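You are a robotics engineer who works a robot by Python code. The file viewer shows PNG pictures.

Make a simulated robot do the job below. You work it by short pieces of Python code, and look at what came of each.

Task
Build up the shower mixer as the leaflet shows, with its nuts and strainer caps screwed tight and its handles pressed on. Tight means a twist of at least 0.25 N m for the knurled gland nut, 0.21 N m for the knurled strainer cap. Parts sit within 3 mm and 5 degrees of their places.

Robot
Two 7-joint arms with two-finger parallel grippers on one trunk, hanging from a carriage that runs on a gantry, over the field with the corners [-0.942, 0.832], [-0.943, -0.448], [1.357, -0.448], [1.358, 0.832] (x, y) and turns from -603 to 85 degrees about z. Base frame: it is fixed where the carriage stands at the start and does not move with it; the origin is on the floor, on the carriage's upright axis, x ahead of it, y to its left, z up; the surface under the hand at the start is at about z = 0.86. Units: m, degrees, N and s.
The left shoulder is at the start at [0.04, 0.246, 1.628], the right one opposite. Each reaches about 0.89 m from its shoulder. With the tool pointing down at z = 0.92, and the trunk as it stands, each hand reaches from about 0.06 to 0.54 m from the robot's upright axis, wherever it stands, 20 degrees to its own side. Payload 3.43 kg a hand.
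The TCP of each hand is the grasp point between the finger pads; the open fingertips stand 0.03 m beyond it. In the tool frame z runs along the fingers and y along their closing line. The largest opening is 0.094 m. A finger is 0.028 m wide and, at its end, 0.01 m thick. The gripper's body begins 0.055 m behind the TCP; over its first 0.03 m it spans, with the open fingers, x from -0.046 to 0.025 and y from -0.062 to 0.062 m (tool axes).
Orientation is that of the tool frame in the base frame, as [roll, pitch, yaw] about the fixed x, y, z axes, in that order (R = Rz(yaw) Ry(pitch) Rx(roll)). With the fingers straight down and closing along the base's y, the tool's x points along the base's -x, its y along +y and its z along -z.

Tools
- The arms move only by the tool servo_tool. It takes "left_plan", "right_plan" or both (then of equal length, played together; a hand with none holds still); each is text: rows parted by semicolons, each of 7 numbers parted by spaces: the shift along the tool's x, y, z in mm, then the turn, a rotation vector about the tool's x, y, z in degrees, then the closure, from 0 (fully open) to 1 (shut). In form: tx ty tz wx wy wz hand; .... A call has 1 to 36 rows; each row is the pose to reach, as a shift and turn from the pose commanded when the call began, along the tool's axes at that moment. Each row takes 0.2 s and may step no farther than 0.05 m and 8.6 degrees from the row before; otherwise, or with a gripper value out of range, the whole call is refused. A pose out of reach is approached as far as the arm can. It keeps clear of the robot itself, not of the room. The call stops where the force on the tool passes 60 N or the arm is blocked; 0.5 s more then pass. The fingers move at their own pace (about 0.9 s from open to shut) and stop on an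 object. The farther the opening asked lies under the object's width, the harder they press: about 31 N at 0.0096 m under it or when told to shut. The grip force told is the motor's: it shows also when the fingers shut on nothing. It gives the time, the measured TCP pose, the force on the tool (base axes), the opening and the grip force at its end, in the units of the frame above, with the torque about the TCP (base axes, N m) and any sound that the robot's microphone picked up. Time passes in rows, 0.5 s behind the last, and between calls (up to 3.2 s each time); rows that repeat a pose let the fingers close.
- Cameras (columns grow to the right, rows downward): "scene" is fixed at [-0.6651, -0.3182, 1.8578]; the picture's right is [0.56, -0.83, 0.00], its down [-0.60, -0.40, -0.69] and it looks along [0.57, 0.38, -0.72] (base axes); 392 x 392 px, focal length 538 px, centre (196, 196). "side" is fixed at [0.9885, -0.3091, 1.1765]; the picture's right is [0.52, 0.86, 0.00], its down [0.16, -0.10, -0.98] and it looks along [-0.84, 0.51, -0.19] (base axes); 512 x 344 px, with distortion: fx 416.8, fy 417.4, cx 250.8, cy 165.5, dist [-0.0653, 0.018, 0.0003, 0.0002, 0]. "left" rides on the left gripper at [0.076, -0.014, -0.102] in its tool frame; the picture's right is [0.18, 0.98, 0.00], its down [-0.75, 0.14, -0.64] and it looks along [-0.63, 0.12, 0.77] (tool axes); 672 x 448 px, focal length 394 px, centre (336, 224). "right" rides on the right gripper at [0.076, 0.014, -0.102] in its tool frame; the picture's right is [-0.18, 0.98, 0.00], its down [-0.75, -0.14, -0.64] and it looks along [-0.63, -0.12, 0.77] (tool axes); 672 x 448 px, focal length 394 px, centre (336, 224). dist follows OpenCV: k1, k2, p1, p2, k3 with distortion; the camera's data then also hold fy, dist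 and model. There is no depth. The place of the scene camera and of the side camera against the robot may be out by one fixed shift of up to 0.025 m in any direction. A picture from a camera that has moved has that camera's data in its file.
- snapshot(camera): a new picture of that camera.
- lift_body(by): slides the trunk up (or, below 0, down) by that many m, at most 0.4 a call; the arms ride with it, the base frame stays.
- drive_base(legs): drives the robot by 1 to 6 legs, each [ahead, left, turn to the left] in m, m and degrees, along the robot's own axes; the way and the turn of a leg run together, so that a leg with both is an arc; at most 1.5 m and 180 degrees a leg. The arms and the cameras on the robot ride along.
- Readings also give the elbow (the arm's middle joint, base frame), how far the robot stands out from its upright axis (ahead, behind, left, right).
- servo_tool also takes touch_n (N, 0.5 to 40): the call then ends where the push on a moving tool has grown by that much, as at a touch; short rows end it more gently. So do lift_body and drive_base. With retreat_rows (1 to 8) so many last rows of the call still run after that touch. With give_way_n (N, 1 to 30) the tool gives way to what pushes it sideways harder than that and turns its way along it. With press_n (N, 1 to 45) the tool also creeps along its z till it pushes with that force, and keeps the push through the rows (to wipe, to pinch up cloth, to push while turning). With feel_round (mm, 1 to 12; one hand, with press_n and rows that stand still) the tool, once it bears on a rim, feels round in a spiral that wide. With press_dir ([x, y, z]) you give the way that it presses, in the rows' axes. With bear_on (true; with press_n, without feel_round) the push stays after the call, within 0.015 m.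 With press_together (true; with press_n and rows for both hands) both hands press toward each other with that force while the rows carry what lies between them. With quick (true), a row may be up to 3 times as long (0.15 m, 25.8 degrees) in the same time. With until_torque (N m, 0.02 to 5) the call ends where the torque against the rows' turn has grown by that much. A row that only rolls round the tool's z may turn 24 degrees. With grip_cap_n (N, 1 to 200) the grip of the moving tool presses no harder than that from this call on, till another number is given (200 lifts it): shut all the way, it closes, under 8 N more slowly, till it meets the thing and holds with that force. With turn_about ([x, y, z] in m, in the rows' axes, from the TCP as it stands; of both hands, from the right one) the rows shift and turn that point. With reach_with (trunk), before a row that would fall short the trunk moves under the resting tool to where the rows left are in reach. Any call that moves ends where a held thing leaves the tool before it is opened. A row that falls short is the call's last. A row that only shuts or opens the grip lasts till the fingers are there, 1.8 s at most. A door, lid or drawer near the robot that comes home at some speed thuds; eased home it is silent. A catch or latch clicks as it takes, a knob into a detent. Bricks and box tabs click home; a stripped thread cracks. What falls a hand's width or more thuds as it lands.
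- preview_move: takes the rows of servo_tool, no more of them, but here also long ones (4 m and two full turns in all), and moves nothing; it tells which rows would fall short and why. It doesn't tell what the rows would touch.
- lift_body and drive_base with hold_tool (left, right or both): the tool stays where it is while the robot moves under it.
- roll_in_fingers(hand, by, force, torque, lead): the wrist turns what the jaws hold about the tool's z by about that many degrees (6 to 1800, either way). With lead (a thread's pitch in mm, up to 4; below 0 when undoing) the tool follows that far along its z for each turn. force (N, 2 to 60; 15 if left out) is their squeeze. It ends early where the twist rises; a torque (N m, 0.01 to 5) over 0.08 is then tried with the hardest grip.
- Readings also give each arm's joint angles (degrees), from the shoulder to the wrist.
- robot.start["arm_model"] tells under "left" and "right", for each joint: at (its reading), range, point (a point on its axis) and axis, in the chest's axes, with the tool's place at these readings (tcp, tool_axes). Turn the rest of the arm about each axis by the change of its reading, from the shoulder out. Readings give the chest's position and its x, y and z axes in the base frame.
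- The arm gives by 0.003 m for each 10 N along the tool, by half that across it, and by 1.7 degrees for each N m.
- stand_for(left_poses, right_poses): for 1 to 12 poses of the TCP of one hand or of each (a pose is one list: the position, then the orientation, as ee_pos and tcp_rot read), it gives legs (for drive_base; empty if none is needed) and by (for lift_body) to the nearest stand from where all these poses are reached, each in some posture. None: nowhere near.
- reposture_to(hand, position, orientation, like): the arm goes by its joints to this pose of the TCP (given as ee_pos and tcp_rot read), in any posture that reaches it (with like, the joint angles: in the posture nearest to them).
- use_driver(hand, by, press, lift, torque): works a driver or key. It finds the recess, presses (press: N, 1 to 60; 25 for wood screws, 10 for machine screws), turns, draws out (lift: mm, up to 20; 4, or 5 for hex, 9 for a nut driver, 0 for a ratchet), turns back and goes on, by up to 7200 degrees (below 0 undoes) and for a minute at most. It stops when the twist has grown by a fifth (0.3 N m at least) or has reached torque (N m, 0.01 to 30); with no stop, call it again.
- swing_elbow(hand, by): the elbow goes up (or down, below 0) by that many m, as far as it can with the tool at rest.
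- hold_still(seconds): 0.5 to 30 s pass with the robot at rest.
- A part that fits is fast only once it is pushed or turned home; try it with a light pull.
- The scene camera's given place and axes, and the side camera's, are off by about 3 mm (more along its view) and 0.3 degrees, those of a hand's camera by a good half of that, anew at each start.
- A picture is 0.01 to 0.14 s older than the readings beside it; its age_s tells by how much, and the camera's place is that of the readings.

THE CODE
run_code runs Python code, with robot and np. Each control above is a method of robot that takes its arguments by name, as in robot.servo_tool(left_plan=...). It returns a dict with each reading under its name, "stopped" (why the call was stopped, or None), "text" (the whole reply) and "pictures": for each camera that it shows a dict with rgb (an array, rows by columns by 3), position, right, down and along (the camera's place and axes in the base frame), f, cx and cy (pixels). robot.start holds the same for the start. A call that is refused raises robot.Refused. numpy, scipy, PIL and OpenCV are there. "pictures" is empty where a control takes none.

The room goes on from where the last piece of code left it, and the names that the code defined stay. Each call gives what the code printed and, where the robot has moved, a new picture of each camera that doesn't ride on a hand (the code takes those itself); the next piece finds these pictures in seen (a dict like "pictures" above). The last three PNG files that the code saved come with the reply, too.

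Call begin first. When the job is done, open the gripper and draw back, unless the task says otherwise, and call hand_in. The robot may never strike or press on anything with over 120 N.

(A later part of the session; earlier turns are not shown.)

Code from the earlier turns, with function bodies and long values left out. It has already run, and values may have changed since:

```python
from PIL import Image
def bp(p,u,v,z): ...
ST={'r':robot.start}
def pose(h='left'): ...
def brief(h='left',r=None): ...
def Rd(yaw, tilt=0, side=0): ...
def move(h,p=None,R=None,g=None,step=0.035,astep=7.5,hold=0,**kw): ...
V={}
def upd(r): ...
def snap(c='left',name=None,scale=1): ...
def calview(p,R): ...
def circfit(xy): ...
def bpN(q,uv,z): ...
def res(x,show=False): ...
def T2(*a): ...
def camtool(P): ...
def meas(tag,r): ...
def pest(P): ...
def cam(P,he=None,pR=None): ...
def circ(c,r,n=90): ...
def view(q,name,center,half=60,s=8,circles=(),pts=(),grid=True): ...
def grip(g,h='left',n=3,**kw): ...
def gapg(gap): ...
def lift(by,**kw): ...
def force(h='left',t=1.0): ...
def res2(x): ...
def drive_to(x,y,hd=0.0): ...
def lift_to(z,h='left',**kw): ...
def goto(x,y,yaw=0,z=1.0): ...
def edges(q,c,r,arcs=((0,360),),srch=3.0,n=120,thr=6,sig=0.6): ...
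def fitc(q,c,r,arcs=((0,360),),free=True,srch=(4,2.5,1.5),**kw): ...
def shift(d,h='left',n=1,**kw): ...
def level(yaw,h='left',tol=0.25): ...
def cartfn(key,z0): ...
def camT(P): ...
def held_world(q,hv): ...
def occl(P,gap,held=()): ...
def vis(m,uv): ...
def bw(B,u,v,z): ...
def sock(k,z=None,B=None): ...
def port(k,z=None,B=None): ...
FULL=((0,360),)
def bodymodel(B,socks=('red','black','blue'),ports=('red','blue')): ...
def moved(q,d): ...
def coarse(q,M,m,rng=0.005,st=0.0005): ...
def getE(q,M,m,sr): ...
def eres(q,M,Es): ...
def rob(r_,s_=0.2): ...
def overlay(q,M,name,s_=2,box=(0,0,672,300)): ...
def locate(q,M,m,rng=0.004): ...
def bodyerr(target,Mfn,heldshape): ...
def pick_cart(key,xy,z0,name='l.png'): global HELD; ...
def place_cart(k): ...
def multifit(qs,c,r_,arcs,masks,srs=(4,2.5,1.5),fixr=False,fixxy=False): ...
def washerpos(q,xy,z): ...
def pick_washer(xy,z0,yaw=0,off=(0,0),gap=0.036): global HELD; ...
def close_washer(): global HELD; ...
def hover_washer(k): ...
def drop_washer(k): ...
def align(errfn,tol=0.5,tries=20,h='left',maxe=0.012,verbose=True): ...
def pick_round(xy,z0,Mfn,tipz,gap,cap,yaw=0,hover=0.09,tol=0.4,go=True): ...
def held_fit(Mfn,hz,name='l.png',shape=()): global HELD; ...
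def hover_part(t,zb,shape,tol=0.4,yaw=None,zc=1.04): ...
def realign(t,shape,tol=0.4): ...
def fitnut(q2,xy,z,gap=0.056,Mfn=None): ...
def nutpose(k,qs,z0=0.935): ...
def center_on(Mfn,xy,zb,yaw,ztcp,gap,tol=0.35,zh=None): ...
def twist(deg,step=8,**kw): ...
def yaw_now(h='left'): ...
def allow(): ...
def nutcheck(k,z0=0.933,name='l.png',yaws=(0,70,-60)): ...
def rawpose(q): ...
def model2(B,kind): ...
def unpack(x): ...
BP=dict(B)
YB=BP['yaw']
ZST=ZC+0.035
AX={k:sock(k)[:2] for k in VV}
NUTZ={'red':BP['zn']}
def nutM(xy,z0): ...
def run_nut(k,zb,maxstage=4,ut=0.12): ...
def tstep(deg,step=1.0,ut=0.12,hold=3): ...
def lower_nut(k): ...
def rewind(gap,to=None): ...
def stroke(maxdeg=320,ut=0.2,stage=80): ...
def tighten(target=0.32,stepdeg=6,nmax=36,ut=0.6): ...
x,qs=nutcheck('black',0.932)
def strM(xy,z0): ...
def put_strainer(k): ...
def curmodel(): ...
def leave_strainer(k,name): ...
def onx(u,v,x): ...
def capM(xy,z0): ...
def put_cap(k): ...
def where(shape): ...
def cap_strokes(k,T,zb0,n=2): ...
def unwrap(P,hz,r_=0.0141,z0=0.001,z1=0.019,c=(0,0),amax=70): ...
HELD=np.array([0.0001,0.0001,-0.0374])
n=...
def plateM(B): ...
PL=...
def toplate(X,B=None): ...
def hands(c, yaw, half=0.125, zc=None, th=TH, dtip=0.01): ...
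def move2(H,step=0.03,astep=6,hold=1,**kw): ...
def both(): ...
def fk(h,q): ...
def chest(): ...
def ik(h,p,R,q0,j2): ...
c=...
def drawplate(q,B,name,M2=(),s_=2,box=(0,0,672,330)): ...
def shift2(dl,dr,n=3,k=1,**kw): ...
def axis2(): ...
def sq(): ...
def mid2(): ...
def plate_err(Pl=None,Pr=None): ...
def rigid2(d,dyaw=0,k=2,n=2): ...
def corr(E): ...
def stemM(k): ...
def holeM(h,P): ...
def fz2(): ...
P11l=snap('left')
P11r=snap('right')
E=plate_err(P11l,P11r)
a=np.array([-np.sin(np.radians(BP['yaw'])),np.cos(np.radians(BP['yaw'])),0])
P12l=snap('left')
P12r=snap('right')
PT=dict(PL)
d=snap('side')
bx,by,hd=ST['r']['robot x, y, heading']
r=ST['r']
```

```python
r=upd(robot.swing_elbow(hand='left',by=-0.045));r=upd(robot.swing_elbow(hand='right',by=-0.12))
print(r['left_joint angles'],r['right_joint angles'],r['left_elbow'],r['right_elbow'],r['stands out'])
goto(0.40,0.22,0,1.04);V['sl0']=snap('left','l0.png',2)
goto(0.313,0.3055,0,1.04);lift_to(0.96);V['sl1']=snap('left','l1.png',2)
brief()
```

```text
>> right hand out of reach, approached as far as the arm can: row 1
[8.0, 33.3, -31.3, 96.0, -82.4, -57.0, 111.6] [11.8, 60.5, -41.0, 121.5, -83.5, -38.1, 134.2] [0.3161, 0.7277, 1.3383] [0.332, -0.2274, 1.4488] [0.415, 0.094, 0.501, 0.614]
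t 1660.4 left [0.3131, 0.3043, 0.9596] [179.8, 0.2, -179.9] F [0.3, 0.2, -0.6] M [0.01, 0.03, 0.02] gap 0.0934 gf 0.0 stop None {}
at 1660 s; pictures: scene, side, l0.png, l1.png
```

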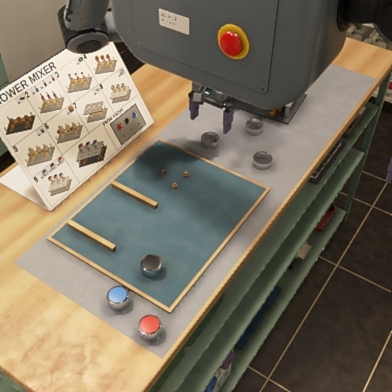

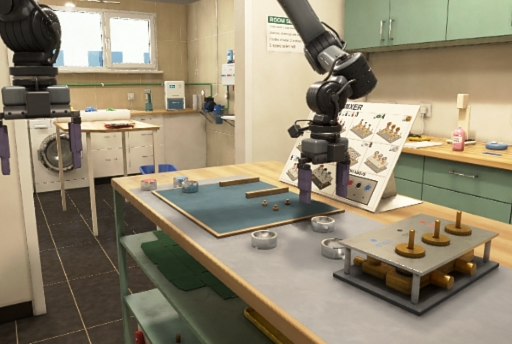

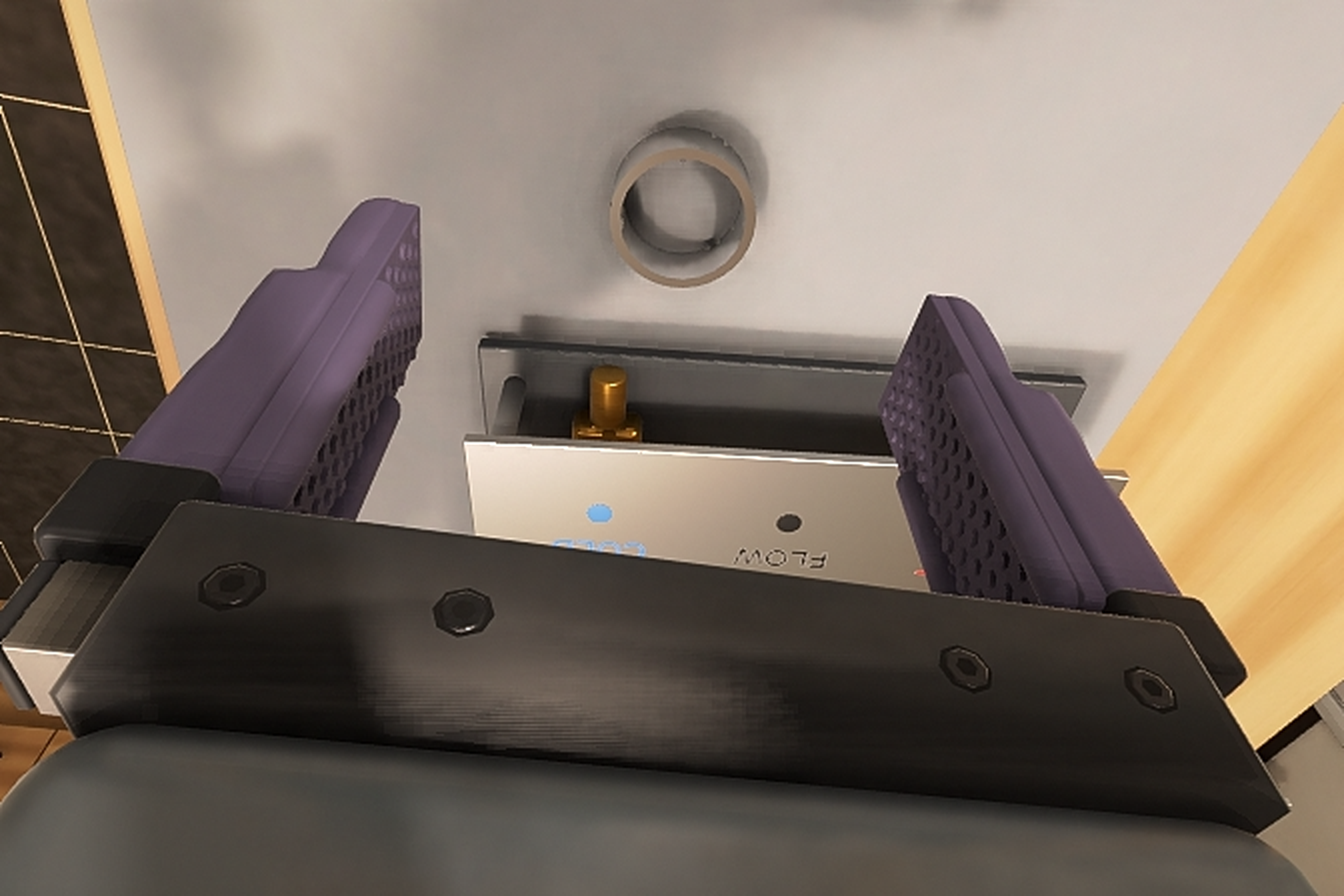

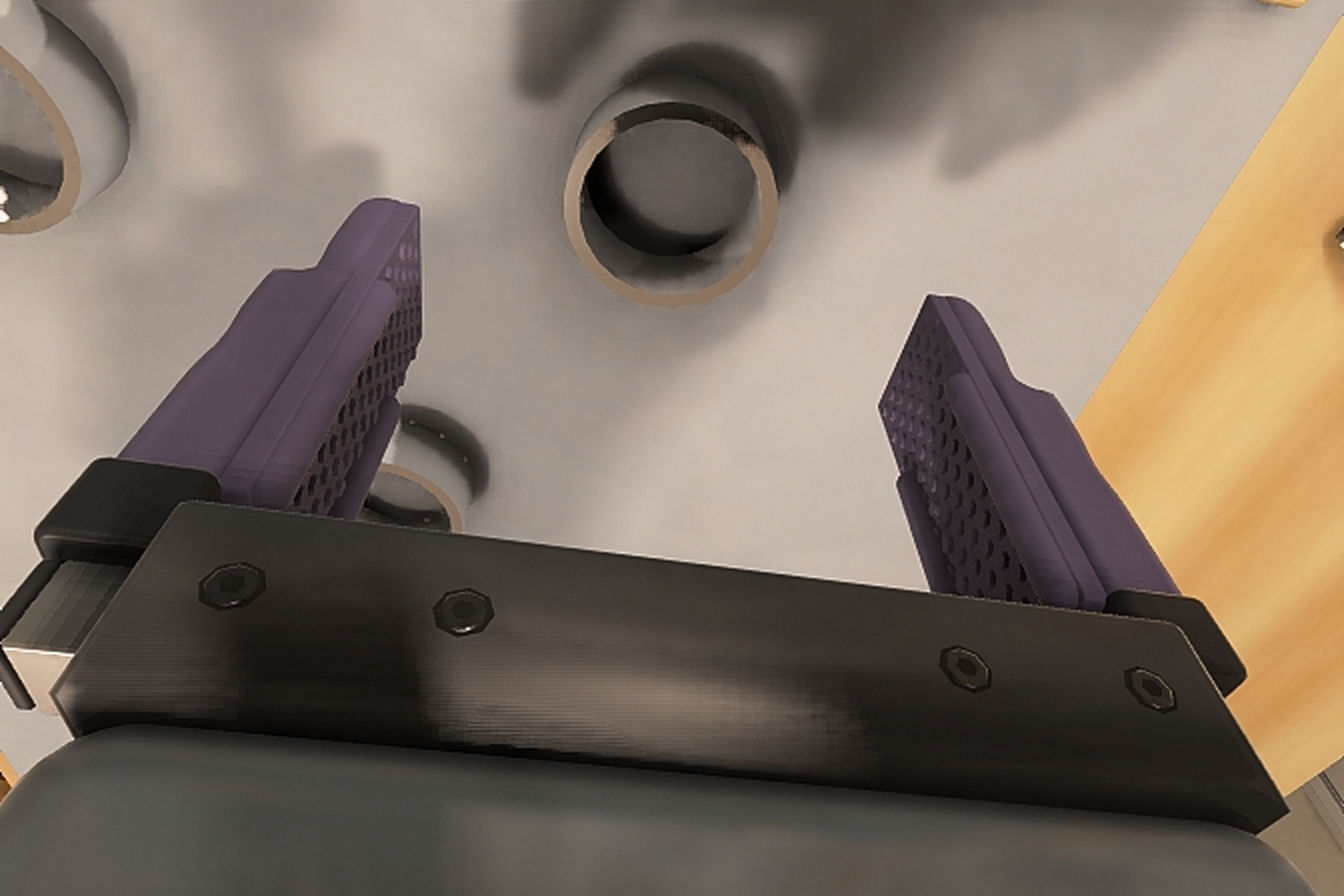

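```python
shift([0.04,0.0,-0.02]);V['sl2']=snap('left')
shift([-0.04,0.045,0.0]);V['sl3']=snap('left')
shift([0.0,-0.045,0.02]);lift_to(1.04)
p,R=pose('right')
for j2 in(0,10,20):
    q,e=ik('right',p,R,np.array([-25,0,0,125,0,-100,0.]),j2);print(q.round(0),e)
q,e=ik('right',p,R,np.array([-25,0,0,125,0,-100,0.]),3)
r=upd(robot.reposture_to(hand='right',position=[float(x) for x in p],orientation=[float(x) for x in ST['r']['right_tcp_rot']],like=[float(x) for x in q]))
r=upd(robot.swing_elbow(hand='left',by=0.04))
print(r['left_joint angles'],r['right_joint angles'],r['left_elbow'],r['right_elbow'],r['stands out']);both()
qs=[cam(V[k]) for k in('sl1','sl2','sl3')];ms=[occl(V[k],0.0935) for k in('sl1','sl2','sl3')]
q=qs[0]
for z in(0.878,0.881,0.884):
    print(z,[fitc(qq,np.r_[bp(q,(336,102),z)[:2],z],0.0255,srch=(5,3,1.5))[:2] for qq in qs])
```

```text
[ -25.   -0.    7.  126.   15. -101.  -20.] 1.1567742343860267e-11
[ -25.   10.   -3.  125.   38. -103.  -30.] 3.3306690738754696e-13
[ -22.   20.  -12.  124.   60. -106.  -39.] 1.609823385706477e-11
Traceback (most recent call last):
  File "code129", line 8, in <module>
    r=upd(robot.reposture_to(hand='right',position=[float(x) for x in p],orientation=[float(x) for x in ST['r']['right_tcp_rot']],like=[float(x) for x in q]))
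          ~~~~~~~~~~~~~~~~~~^^^^^^^^^^^^^^^^^^^^^^^^^^^^^^^^^^^^^^^^^^^^^^^^^^^^^^^^^^^^^^^^^^^^^^^^^^^^^^^^^^^^^^^^^^^^^^^^^^^^^^^^^^^^^^^^^^^^^^^^^^^^^^^^^
Refused: it found no way there; nothing moved
at 1665 s; pictures: scene, side
```

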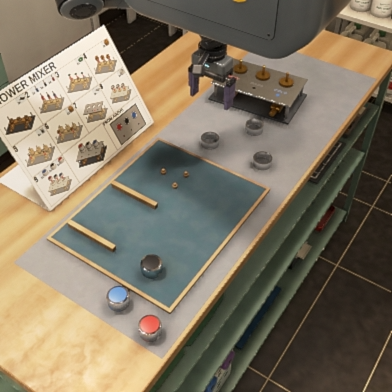

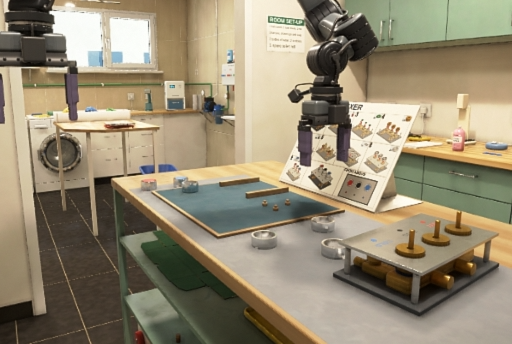

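```python
bx,by,hd=ST['r']['robot x, y, heading'];p,R=pose('right')
move('right',[bx+0.31,by-0.14,p[2]],Rd(12),hold=1)
r=upd(robot.swing_elbow(hand='right',by=-0.08))
r=upd(robot.swing_elbow(hand='left',by=0.04))
print(r['left_joint angles'],r['right_joint angles'],r['left_elbow'],r['right_elbow'],r['stands out']);both()
qs=[cam(V[k]) for k in('sl1','sl2','sl3')];ms=[occl(V[k],0.0935) for k in('sl1','sl2','sl3')]
q=qs[0]
for z in(0.878,0.881,0.884):
    c=bp(q,(336,102),z);print(z,c,np.linalg.norm(bp(q,(282,102),z)-bp(q,(389.5,102),z))/2,np.linalg.norm(bp(q,(290,102),z)-bp(q,(381,102),z))/2)
c=bp(q,(336,102),0.881)
xo,n=multifit(qs,c,0.0262,FULL,ms,srs=(3,2,1.5));print(xo,n)
xi,n=multifit(qs,xo[:3],0.0222,FULL,ms,srs=(2.5,2,1.5));print(xi,n)
Image.fromarray(np.hstack([view(qq,None,xo[:3],half=70,s=3,circles=[(xo[:3],xo[3]),(xi[:3],xi[3]),(np.r_[xo[:2],0.8605],xo[3],(255,0,255))]) for qq in qs])).save('l.png')
```

```text
>> right hand out of reach, approached as far as the arm can: row 1
[21.5, 42.7, -56.9, 95.0, -67.5, -45.6, 117.7] [52.5, 36.4, -87.1, 114.5, -84.0, -35.3, 154.0] [0.1298, 0.5256, 1.3846] [0.2526, -0.3549, 1.4498] [0.419, 0.094, 0.54, 0.488]
t 1668.4 left [0.3115, 0.3044, 1.0417] [179.7, 0.3, -179.9] F [-0.6, 0.8, 0.2] M [-0.02, 0.02, -0.02] gap 0.0934 gf 0.0 stop None {}
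t 1668.4 right [0.2873, -0.0745, 1.1516] [-179.9, -0.2, -168.2] F [-0.4, 0.1, 0.2] M [-0.01, 0.04, -0.03] gap 0.0941 gf 0.1 stop None {}
Traceback (most recent call last):
  File "code130", line 9, in <module>
    c=bp(q,(336,102),z);print(z,c,np.linalg.norm(bp(q,(282,102),z)-bp(q,(389.5,102),z))/2,np.linalg.norm(bp(q,(290,102),z)-bp(q,(381,102),z))/2)
TypeError: bp() missing 1 required positional argument: 'z'
at 1668 s; pictures: scene, side
```

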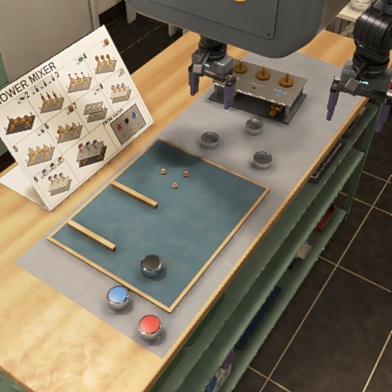

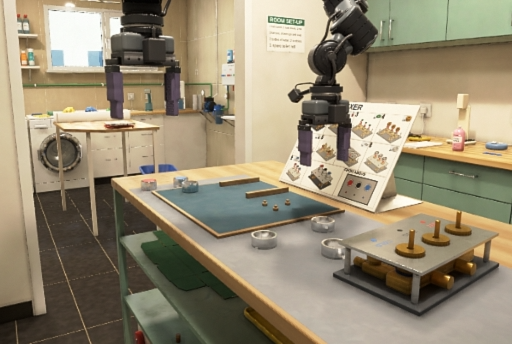

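```python
q=qs[0]
for z in(0.878,0.881,0.884):
    c=bp(q,336,102,z);print(z,c,np.linalg.norm(bp(q,282,102,z)-bp(q,389.5,102,z))/2,np.linalg.norm(bp(q,290,102,z)-bp(q,381,102,z))/2)
c=bp(q,336,102,0.881)
ro=np.linalg.norm(bp(q,282,102,0.881)-bp(q,389.5,102,0.881))/2;ri=np.linalg.norm(bp(q,290,102,0.881)-bp(q,381,102,0.881))/2
c=fitc(q,c,ro,srch=(4,3,2))[0]
xo,n=multifit(qs,c,ro,FULL,ms,srs=(3,2,1.5));print(xo,n)
xi,n=multifit(qs,xo[:3],ri,FULL,ms,srs=(2.5,2,1.5));print(xi,n)
Image.fromarray(np.hstack([view(qq,None,xo[:3],half=70,s=3,circles=[(xo[:3],xo[3]),(xi[:3],xi[3]),(np.r_[xo[:2],0.8605],xo[3],(255,0,255))]) for qq in qs])).save('l.png')
```

```text
0.878 [0.3129 0.3054 0.878 ] 0.026216065070192977 0.022192021875633627
0.881 [0.3117 0.3052 0.881 ] 0.025790788532285377 0.021832023294337383
0.884 [0.3104 0.3049 0.884 ] 0.02536551199437778 0.021472024713041132
[0.3155 0.3057 0.8776 0.0263] 334
[0.3157 0.3057 0.8773 0.0225] 301
at 1668 s; pictures: l.png
```

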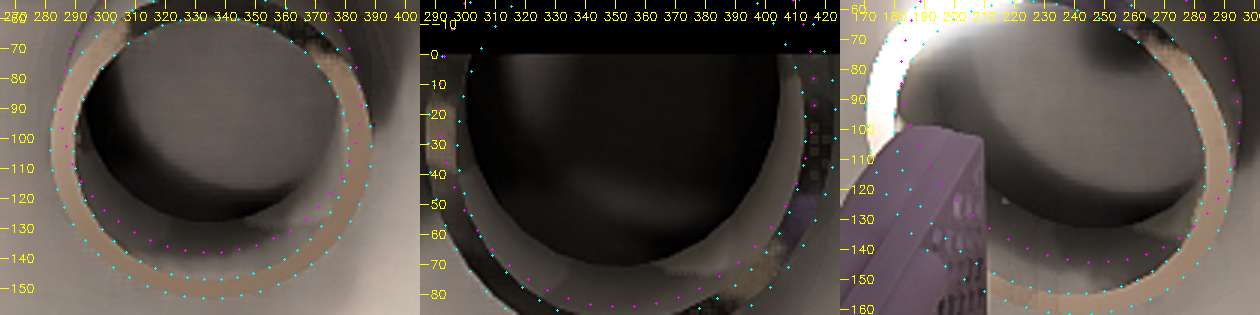

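```python
print(NUTZ,AX,ZST)
S={}
goto(BP['x']-0.01,BP['y'],YB,1.04);S['a']=snap('left','l0.png',2)
lift_to(1.005);S['b']=snap('left')
move('left',np.r_[bw(BP,-0.02,0.07,0)[:2],1.005],Rd(YB),hold=1);S['c']=snap('left','l1.png',2)
move('left',np.r_[bw(BP,-0.02,-0.07,0)[:2],1.005],Rd(YB),hold=1);S['d']=snap('left')
move('left',np.r_[bw(BP,0.03,-0.04,0)[:2],1.03],Rd(YB),hold=1);S['e']=snap('left')
move('left',np.r_[bw(BP,0.03,0.04,0)[:2],1.03],Rd(YB),hold=1);S['f']=snap('left')
brief()
```

```text
{'red': np.float64(0.9321268890436506), 'black': np.float64(0.9321141243171894), 'blue': 0.9321} {'red': array([0.5894, 0.3752]), 'black': array([0.5974, 0.3009]), 'blue': array([0.6055, 0.2266])} 0.9614589865048211
t 1677.1 left [0.6241, 0.3393, 1.0315] [180.0, 0.1, -173.9] F [0.2, -0.7, -1.1] M [-0.01, -0.02, 0.0] gap 0.0934 gf 0.0 stop None {}
at 1677 s; pictures: scene, side, l0.png, l1.png
```

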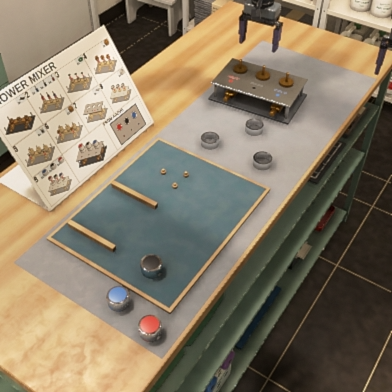

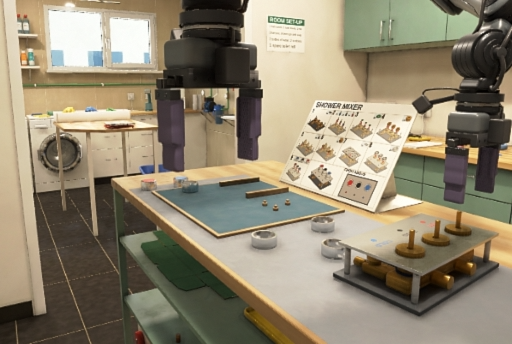

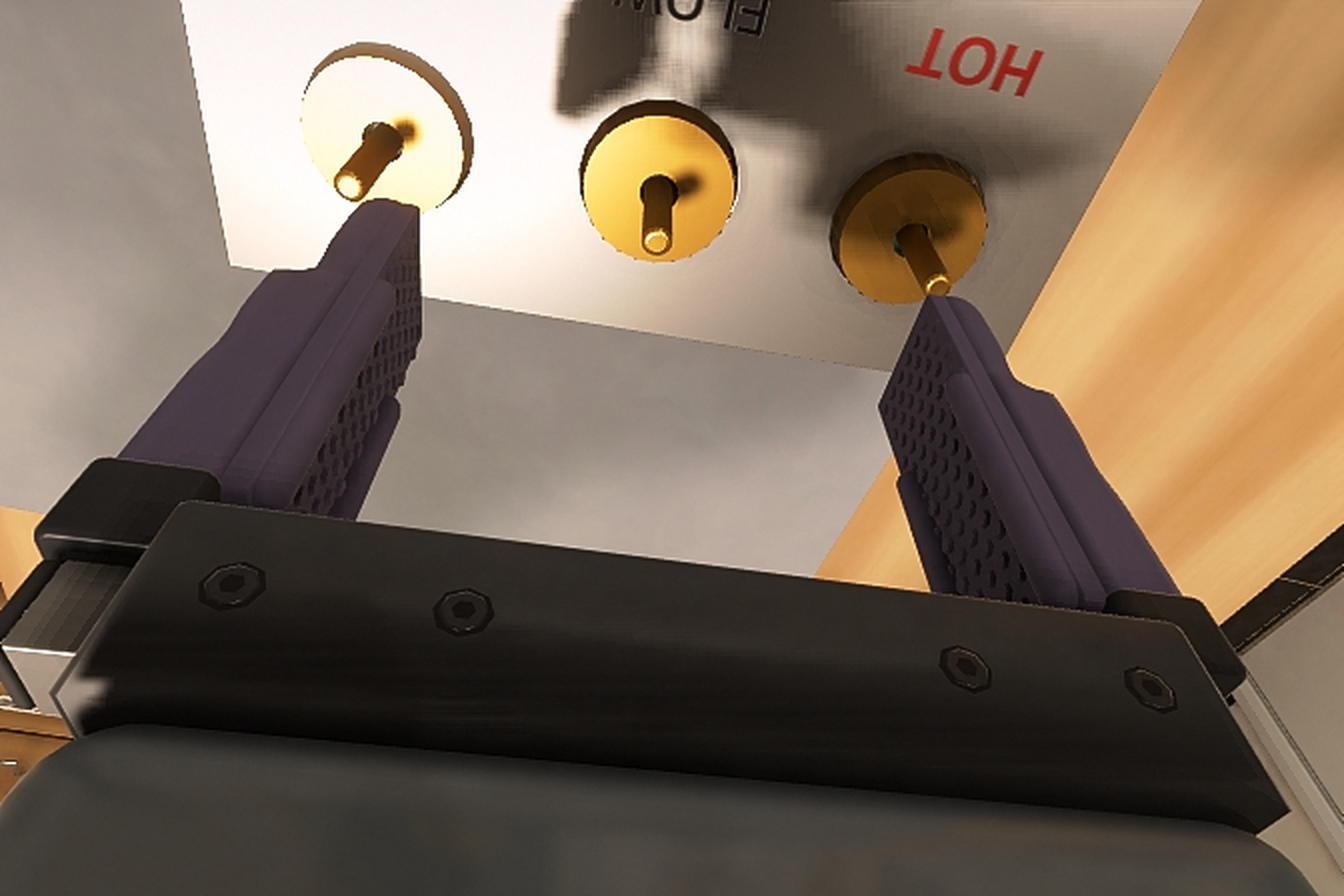

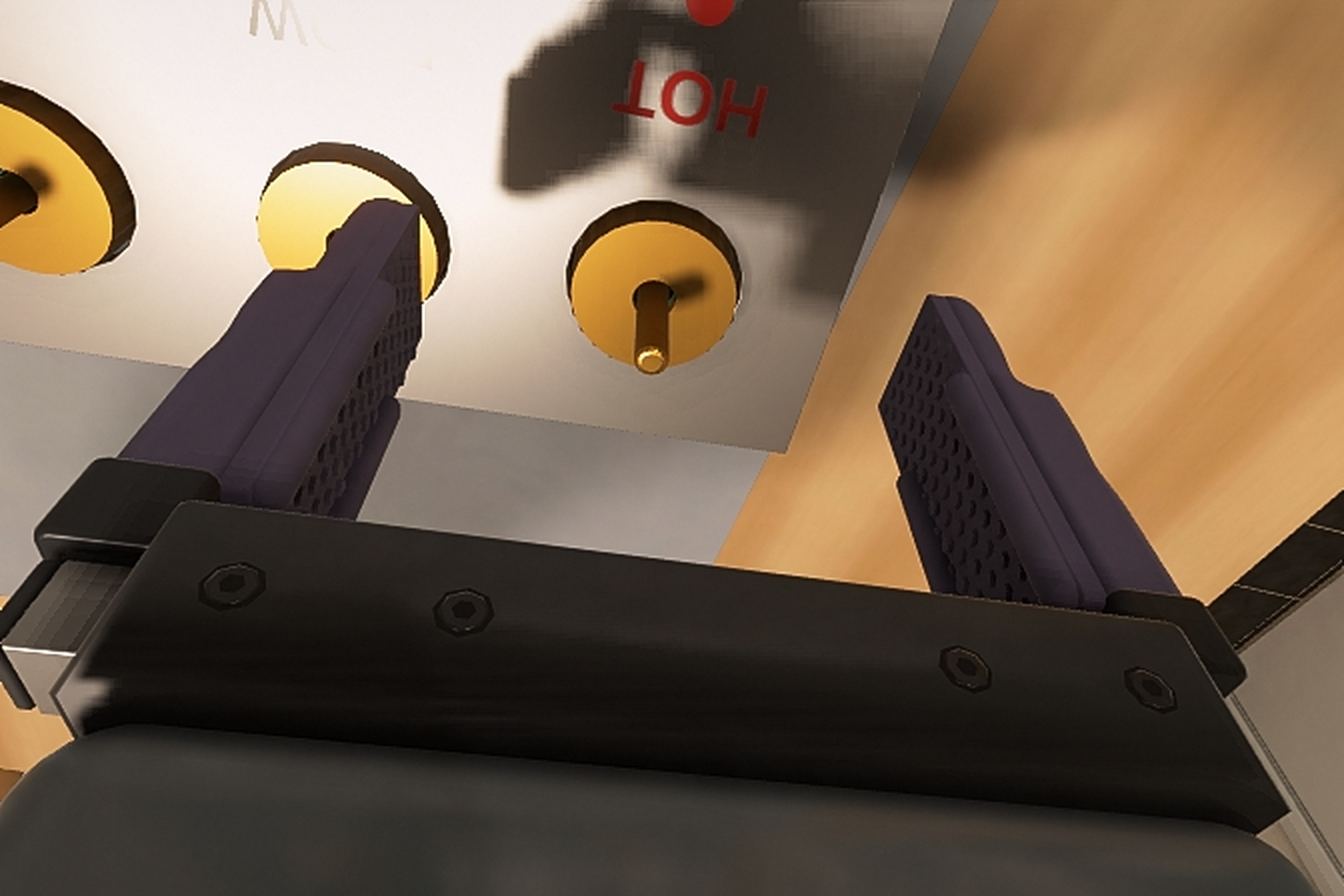

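```python
KS=('red','black','blue')
NX={k:np.array(AX[k],float) for k in KS}
def nutsM(): return [(np.r_[NX[k],0.9321],0.0209,FULL) for k in KS]+[(np.r_[NX[k],0.9321],0.0053,((-90,90),)) for k in KS]
keys=list(S);ms=[occl(S[k],0.0935) for k in keys]
for it in range(2):
    qs=[locate(cam(S[k]),nutsM(),m,0.002) for k,m in zip(keys,ms)]
    print([(q['fit'],(q['d'][:3]*1000).round(1).tolist()) for q in qs])
    for k in KS:
        x,n=multifit(qs,np.r_[NX[k],0.9321],0.0209,FULL,ms,srs=(2,1.5));print(k,'nut',((x[:2]-AX[k])*1000).round(2),x[2:],n)
        NX[k]=x[:2].copy()
STX={}
for k in KS:
    x,n=multifit(qs,np.r_[NX[k],0.9252],0.0226,((-60,60),),ms,srs=(2,1.5),fixr=True);print(k,'hole',((x[:2]-AX[k])*1000).round(2),x[2:],n)
    x,n=multifit(qs,np.r_[AX[k],0.959],0.004,((95,265),),ms,srs=(2.5,1.5));print(k,'stem',((x[:2]-AX[k])*1000).round(2),x[2:],n);STX[k]=x
ims=[]
for k in KS:
    ims.append(np.hstack([view(q,None,np.r_[AX[k],0.95],half=24,s=5,circles=[(STX[k][:3],STX[k][3]),(np.r_[NX[k],0.9321],0.0053,(255,0,255))],grid=False) for q in qs]))
Image.fromarray(np.vstack(ims)).save('l.png')
```

```text
[((0.073, 426), [-0.1, -0.2, 0.4]), ((0.066, 342), [-0.2, 1.0, 0.5]), ((0.061, 290), [0.2, 0.1, 0.3]), ((0.07, 386), [-0.4, 0.9, 0.2]), ((0.073, 343), [0.3, 0.1, 0.6]), ((0.121, 193), [-0.5, 0.0, 0.4])]
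red nut [ 0.02 -0.02] [0.9321 0.0209] 688
black nut [-0.   -0.04] [0.9322 0.0209] 578
blue nut [-0.05  0.04] [0.9322 0.0209] 489
[((0.074, 425), [-0.1, -0.3, 0.4]), ((0.069, 342), [-0.2, 0.9, 0.4]), ((0.062, 290), [0.2, 0.1, 0.2]), ((0.069, 386), [-0.4, 0.9, 0.1]), ((0.073, 350), [0.3, 0.1, 0.6]), ((0.116, 193), [-0.5, 0.0, 0.3])]
red nut [ 0.03 -0.04] [0.9321 0.0209] 686
black nut [-0.01 -0.05] [0.9322 0.0209] 579
blue nut [-0.09  0.06] [0.9321 0.0209] 490
red hole [-0.3  -0.13] [0.925  0.0226] 287
red stem [-0.58 -0.34] [0.9606 0.0039] 57
black hole [-0.23 -0.08] [0.9251 0.0226] 224
black stem [0.73 0.01] [0.9607 0.0039] 53
blue hole [ 0.01 -0.01] [0.9249 0.0226] 220
blue stem [0.49 0.07] [0.9607 0.0039] 37
at 1677 s; pictures: l.png
```

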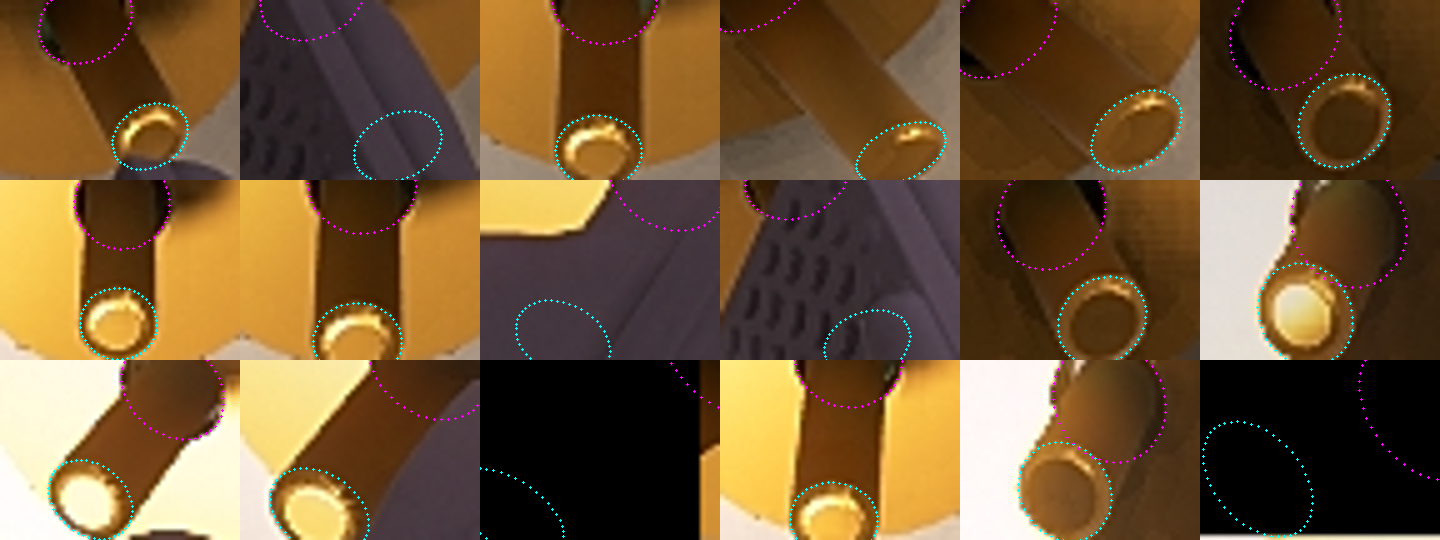

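```python
ZPL=0.9250;HS=0.0171;SLV={};HND={}
PT=dict(PL);PT.update(x=BP['x']-0.00017,y=BP['y']-0.00007,yaw=BP['yaw']+0.1,z=ZPL)
def sleeveM(xy,z0): return [(np.r_[xy,z0+HS],0.0263,FULL),(np.r_[xy,z0+HS],0.0224,FULL)]
def curmodel():
    M=[(bw(PT,PT['du'],j*PT['pitch'],ZPL),PT['rd'],FULL) for j in(-1,0,1)]
    for k in KS:
        if k in HND: M+=HND[k];continue
        M.append((STX[k][:3],0.0039,((95,265),)));M.append((np.r_[NX[k],0.9321],0.0053,((-90,90),)))
        if k in SLV: M+=sleeveM(SLV[k],ZPL)
        else: M+=[(np.r_[NX[k],0.9321],0.0209,FULL),(bw(PT,0,(1-KS.index(k))*PT['pitch'],ZPL),0.0226,((-60,60),))]
    return M
hz=pick_round((0.3156,0.3057),0.8605,sleeveM,0.003,0.075,15,yaw=0)
held_fit(sleeveM,hz)
```

```text
found [0.3156 0.3057]
align [[-1.5, -0.1], [0.6, -0.5], [1.2, 0.1], [0.7, 0.1], [-0.1, -0.4]]
(0.075, 299) [-0.0437 -0.9089 -0.7437]
t 1692.2 left [0.3156, 0.3064, 0.8936] [180.0, 0.0, 179.8] F [-0.2, 0.0, 0.2] M [0.0, -0.01, -0.01] gap 0.0509 gf 14.4 stop None {}
t 1693.3 left [0.3154, 0.3046, 0.9231] [180.0, 0.0, 179.8] F [0.2, 0.3, -0.1] M [0.01, 0.01, 0.07] gap 0.0509 gf 13.8 stop None {}
held [ -0.6231   0.2768 -31.5891] (0.101, 212) [-0.0056  0.0293 -0.    ]
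at 1693 s; pictures: scene, side, l.png
```

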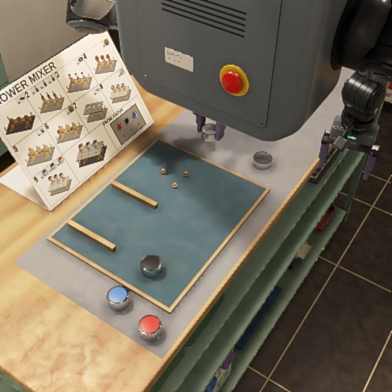

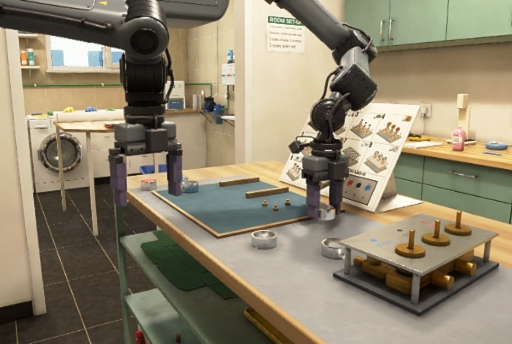

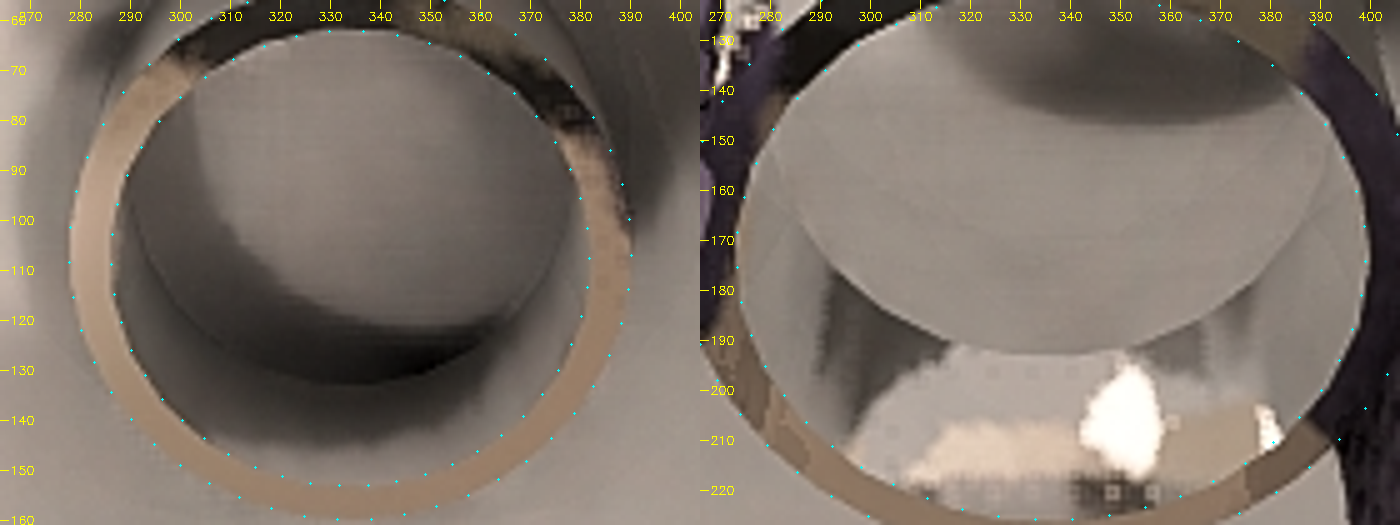

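```python
SH=(0.0263,HS)
q2=hover_part(NX['red'],0.968,SH,tol=0.8,zc=1.04)
r=lift(-0.031,touch_n=3);print(r['stopped'])
q2=realign(NX['red'],SH,0.4)
overlay(q2,curmodel()+[(held_world(q2,HELD)+[0,0,HS],0.0263,FULL)],'l.png')
d=snap('side');Image.fromarray(d['rgb']).crop((320,180,512,320)).resize((1152,840),Image.BICUBIC).save('d.png')
```

```text
align [[1.6, -0.1], [0.1, 0.1]]
[-0.1955 -0.4019  0.3406] (0.097, 357) [0.5893 0.375  0.9689] [0.5894 0.3752]
None
align [[-0.4, 0.1], [-0.3, 0.2]]
[ 0.3876  0.0757 -0.0232] (0.066, 246) [0.5897 0.375  0.938 ] [0.5894 0.3752]
at 1704 s; pictures: scene, side, l.png, d.png
```

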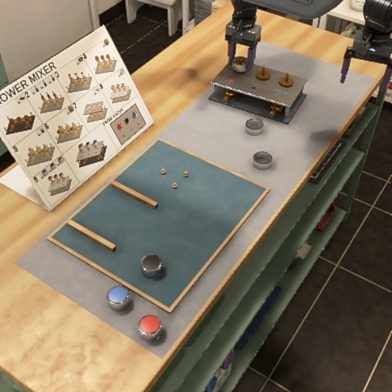

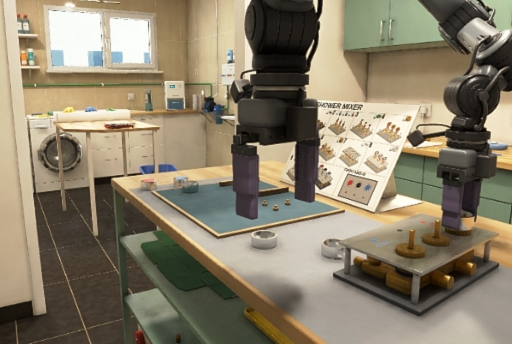

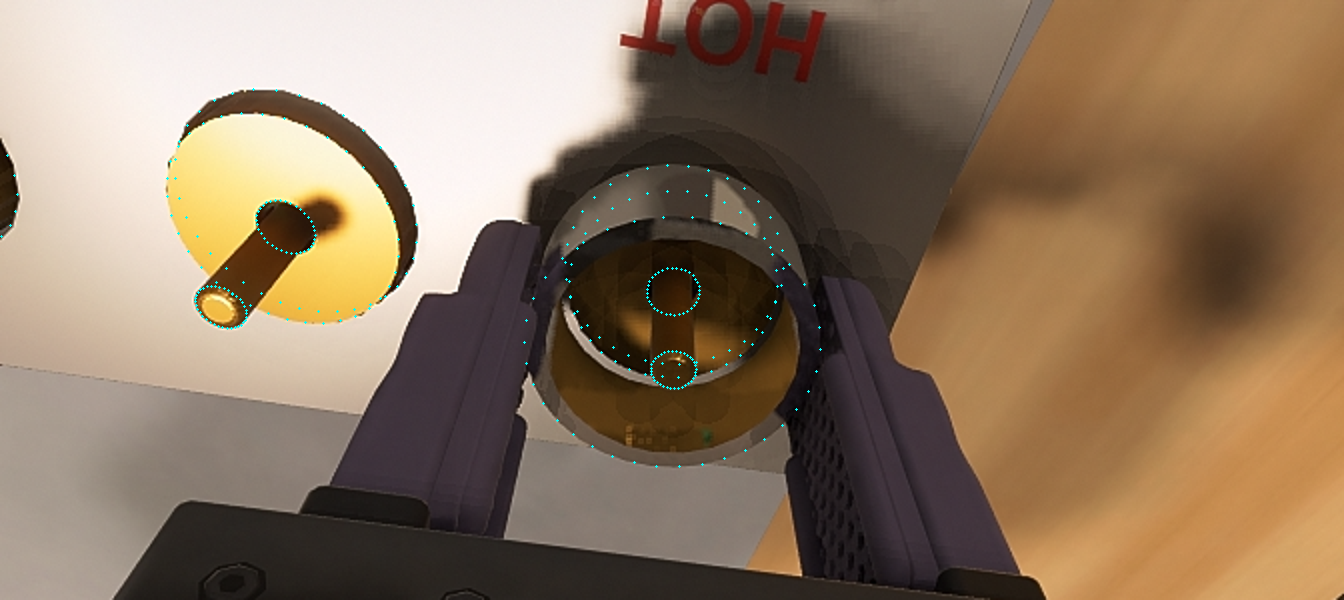

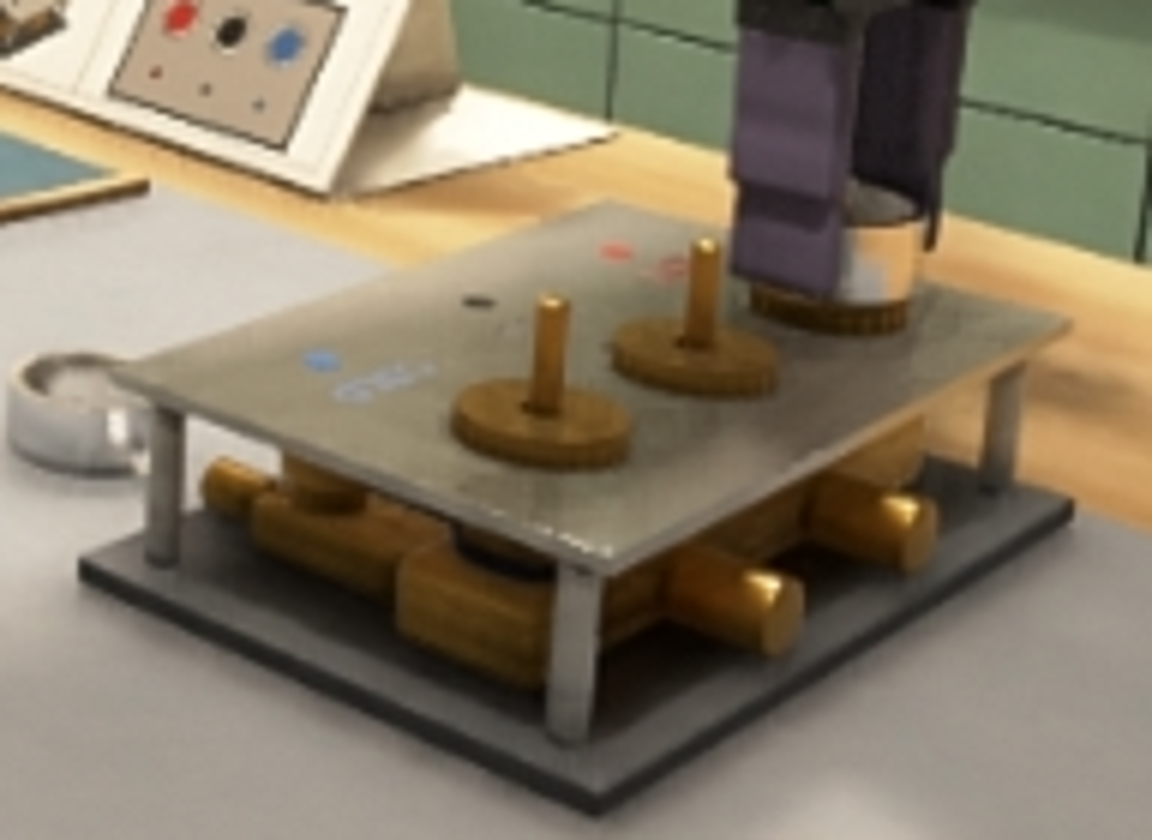

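```python
r=lift(-0.015,touch_n=3);brief()
q2=where(SH);print(force())
d=snap('side');Image.fromarray(d['rgb']).crop((320,180,512,320)).resize((1152,840),Image.BICUBIC).save('d.png')
```

```text
>> stopped: the force on the tool changed by as much as was asked; the commanded pose is now the measured one
t 1705.5 left [0.5894, 0.375, 0.9582] [180.0, 0.0, -173.8] F [-0.1, -0.6, 0.8] M [0.03, -0.02, 0.01] gap 0.0509 gf 13.7 stop the force on the tool changed by as much as was asked; the commanded pose is now the measured one {}
(0.054, 216) [0.5899 0.3753 0.9269]
(array([ 0.4, -0.6, -0.2]), array([ 0.02, -0.02,  0.02]))
at 1706 s; pictures: scene, side, d.png
```

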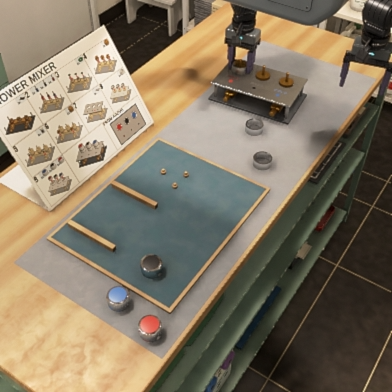

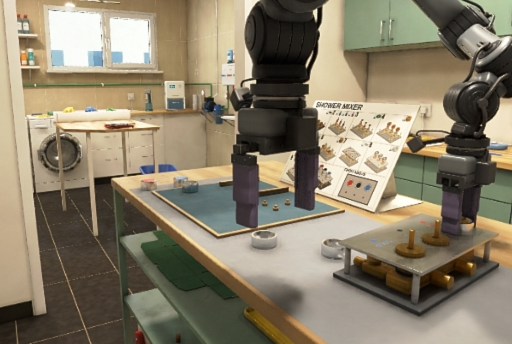

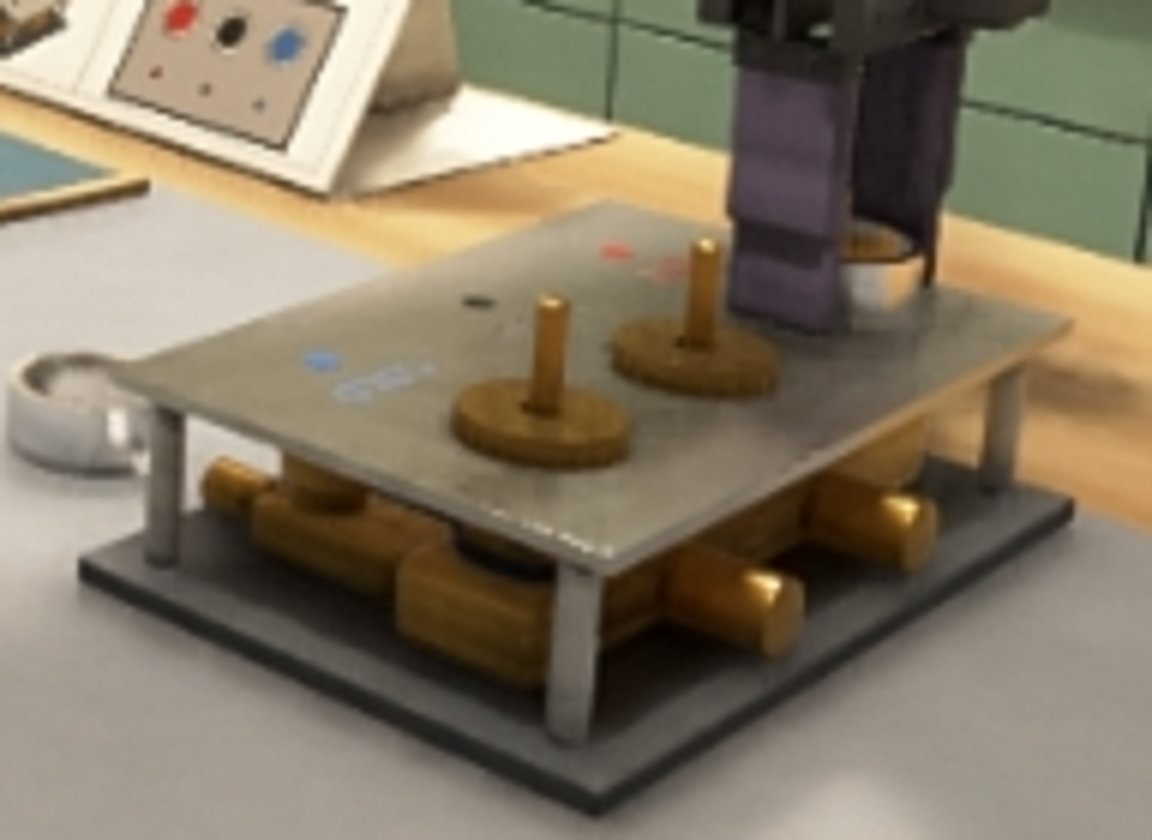

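```python
def sleeve_check(k):
    P=snap('left');m=occl(P,ST['r']['left_finger_gap'])
    M=[x for x in curmodel() if not(np.linalg.norm(x[0][:2]-NX[k])<0.003 and x[1]>0.015)]
    q=locate(cam(P),M,m,0.002)
    xo,n=multifit([q],np.r_[NX[k],ZPL+HS],0.0263,FULL,[m],srs=(4,2.5,1.5),fixr=True);print(k,'outer',((xo[:2]-NX[k])*1000).round(2),xo[2:],n,q['fit'])
    xi,n=multifit([q],xo[:3],0.0224,FULL,[m],srs=(2.5,1.5),fixr=True);print(k,'inner',((xi[:2]-NX[k])*1000).round(2),xi[2:],n)
    return q,xo,xi
grip(gapg(0.062));brief()
lift(0.055,touch_n=5);grip(0.0)
q,xo,xi=sleeve_check('red')
overlay(q,[(xo[:3],xo[3],0),(xi[:3],xi[3],0)],'l.png')
d=snap('side');Image.fromarray(d['rgb']).crop((320,180,512,320)).resize((1152,840),Image.BICUBIC).save('d.png')
```

```text
t 1707.5 left [0.5893, 0.3749, 0.9582] [180.0, 0.0, -173.8] F [-0.4, -0.3, 0.0] M [-0.02, -0.03, 0.0] gap 0.0617 gf 0.0 stop None {}
red outer [0.54 0.29] [0.9425 0.0263] 181 (0.093, 338)
red inner [-0.04  0.09] [0.9439 0.0224] 144
at 1713 s; pictures: scene, side, l.png, d.png
```

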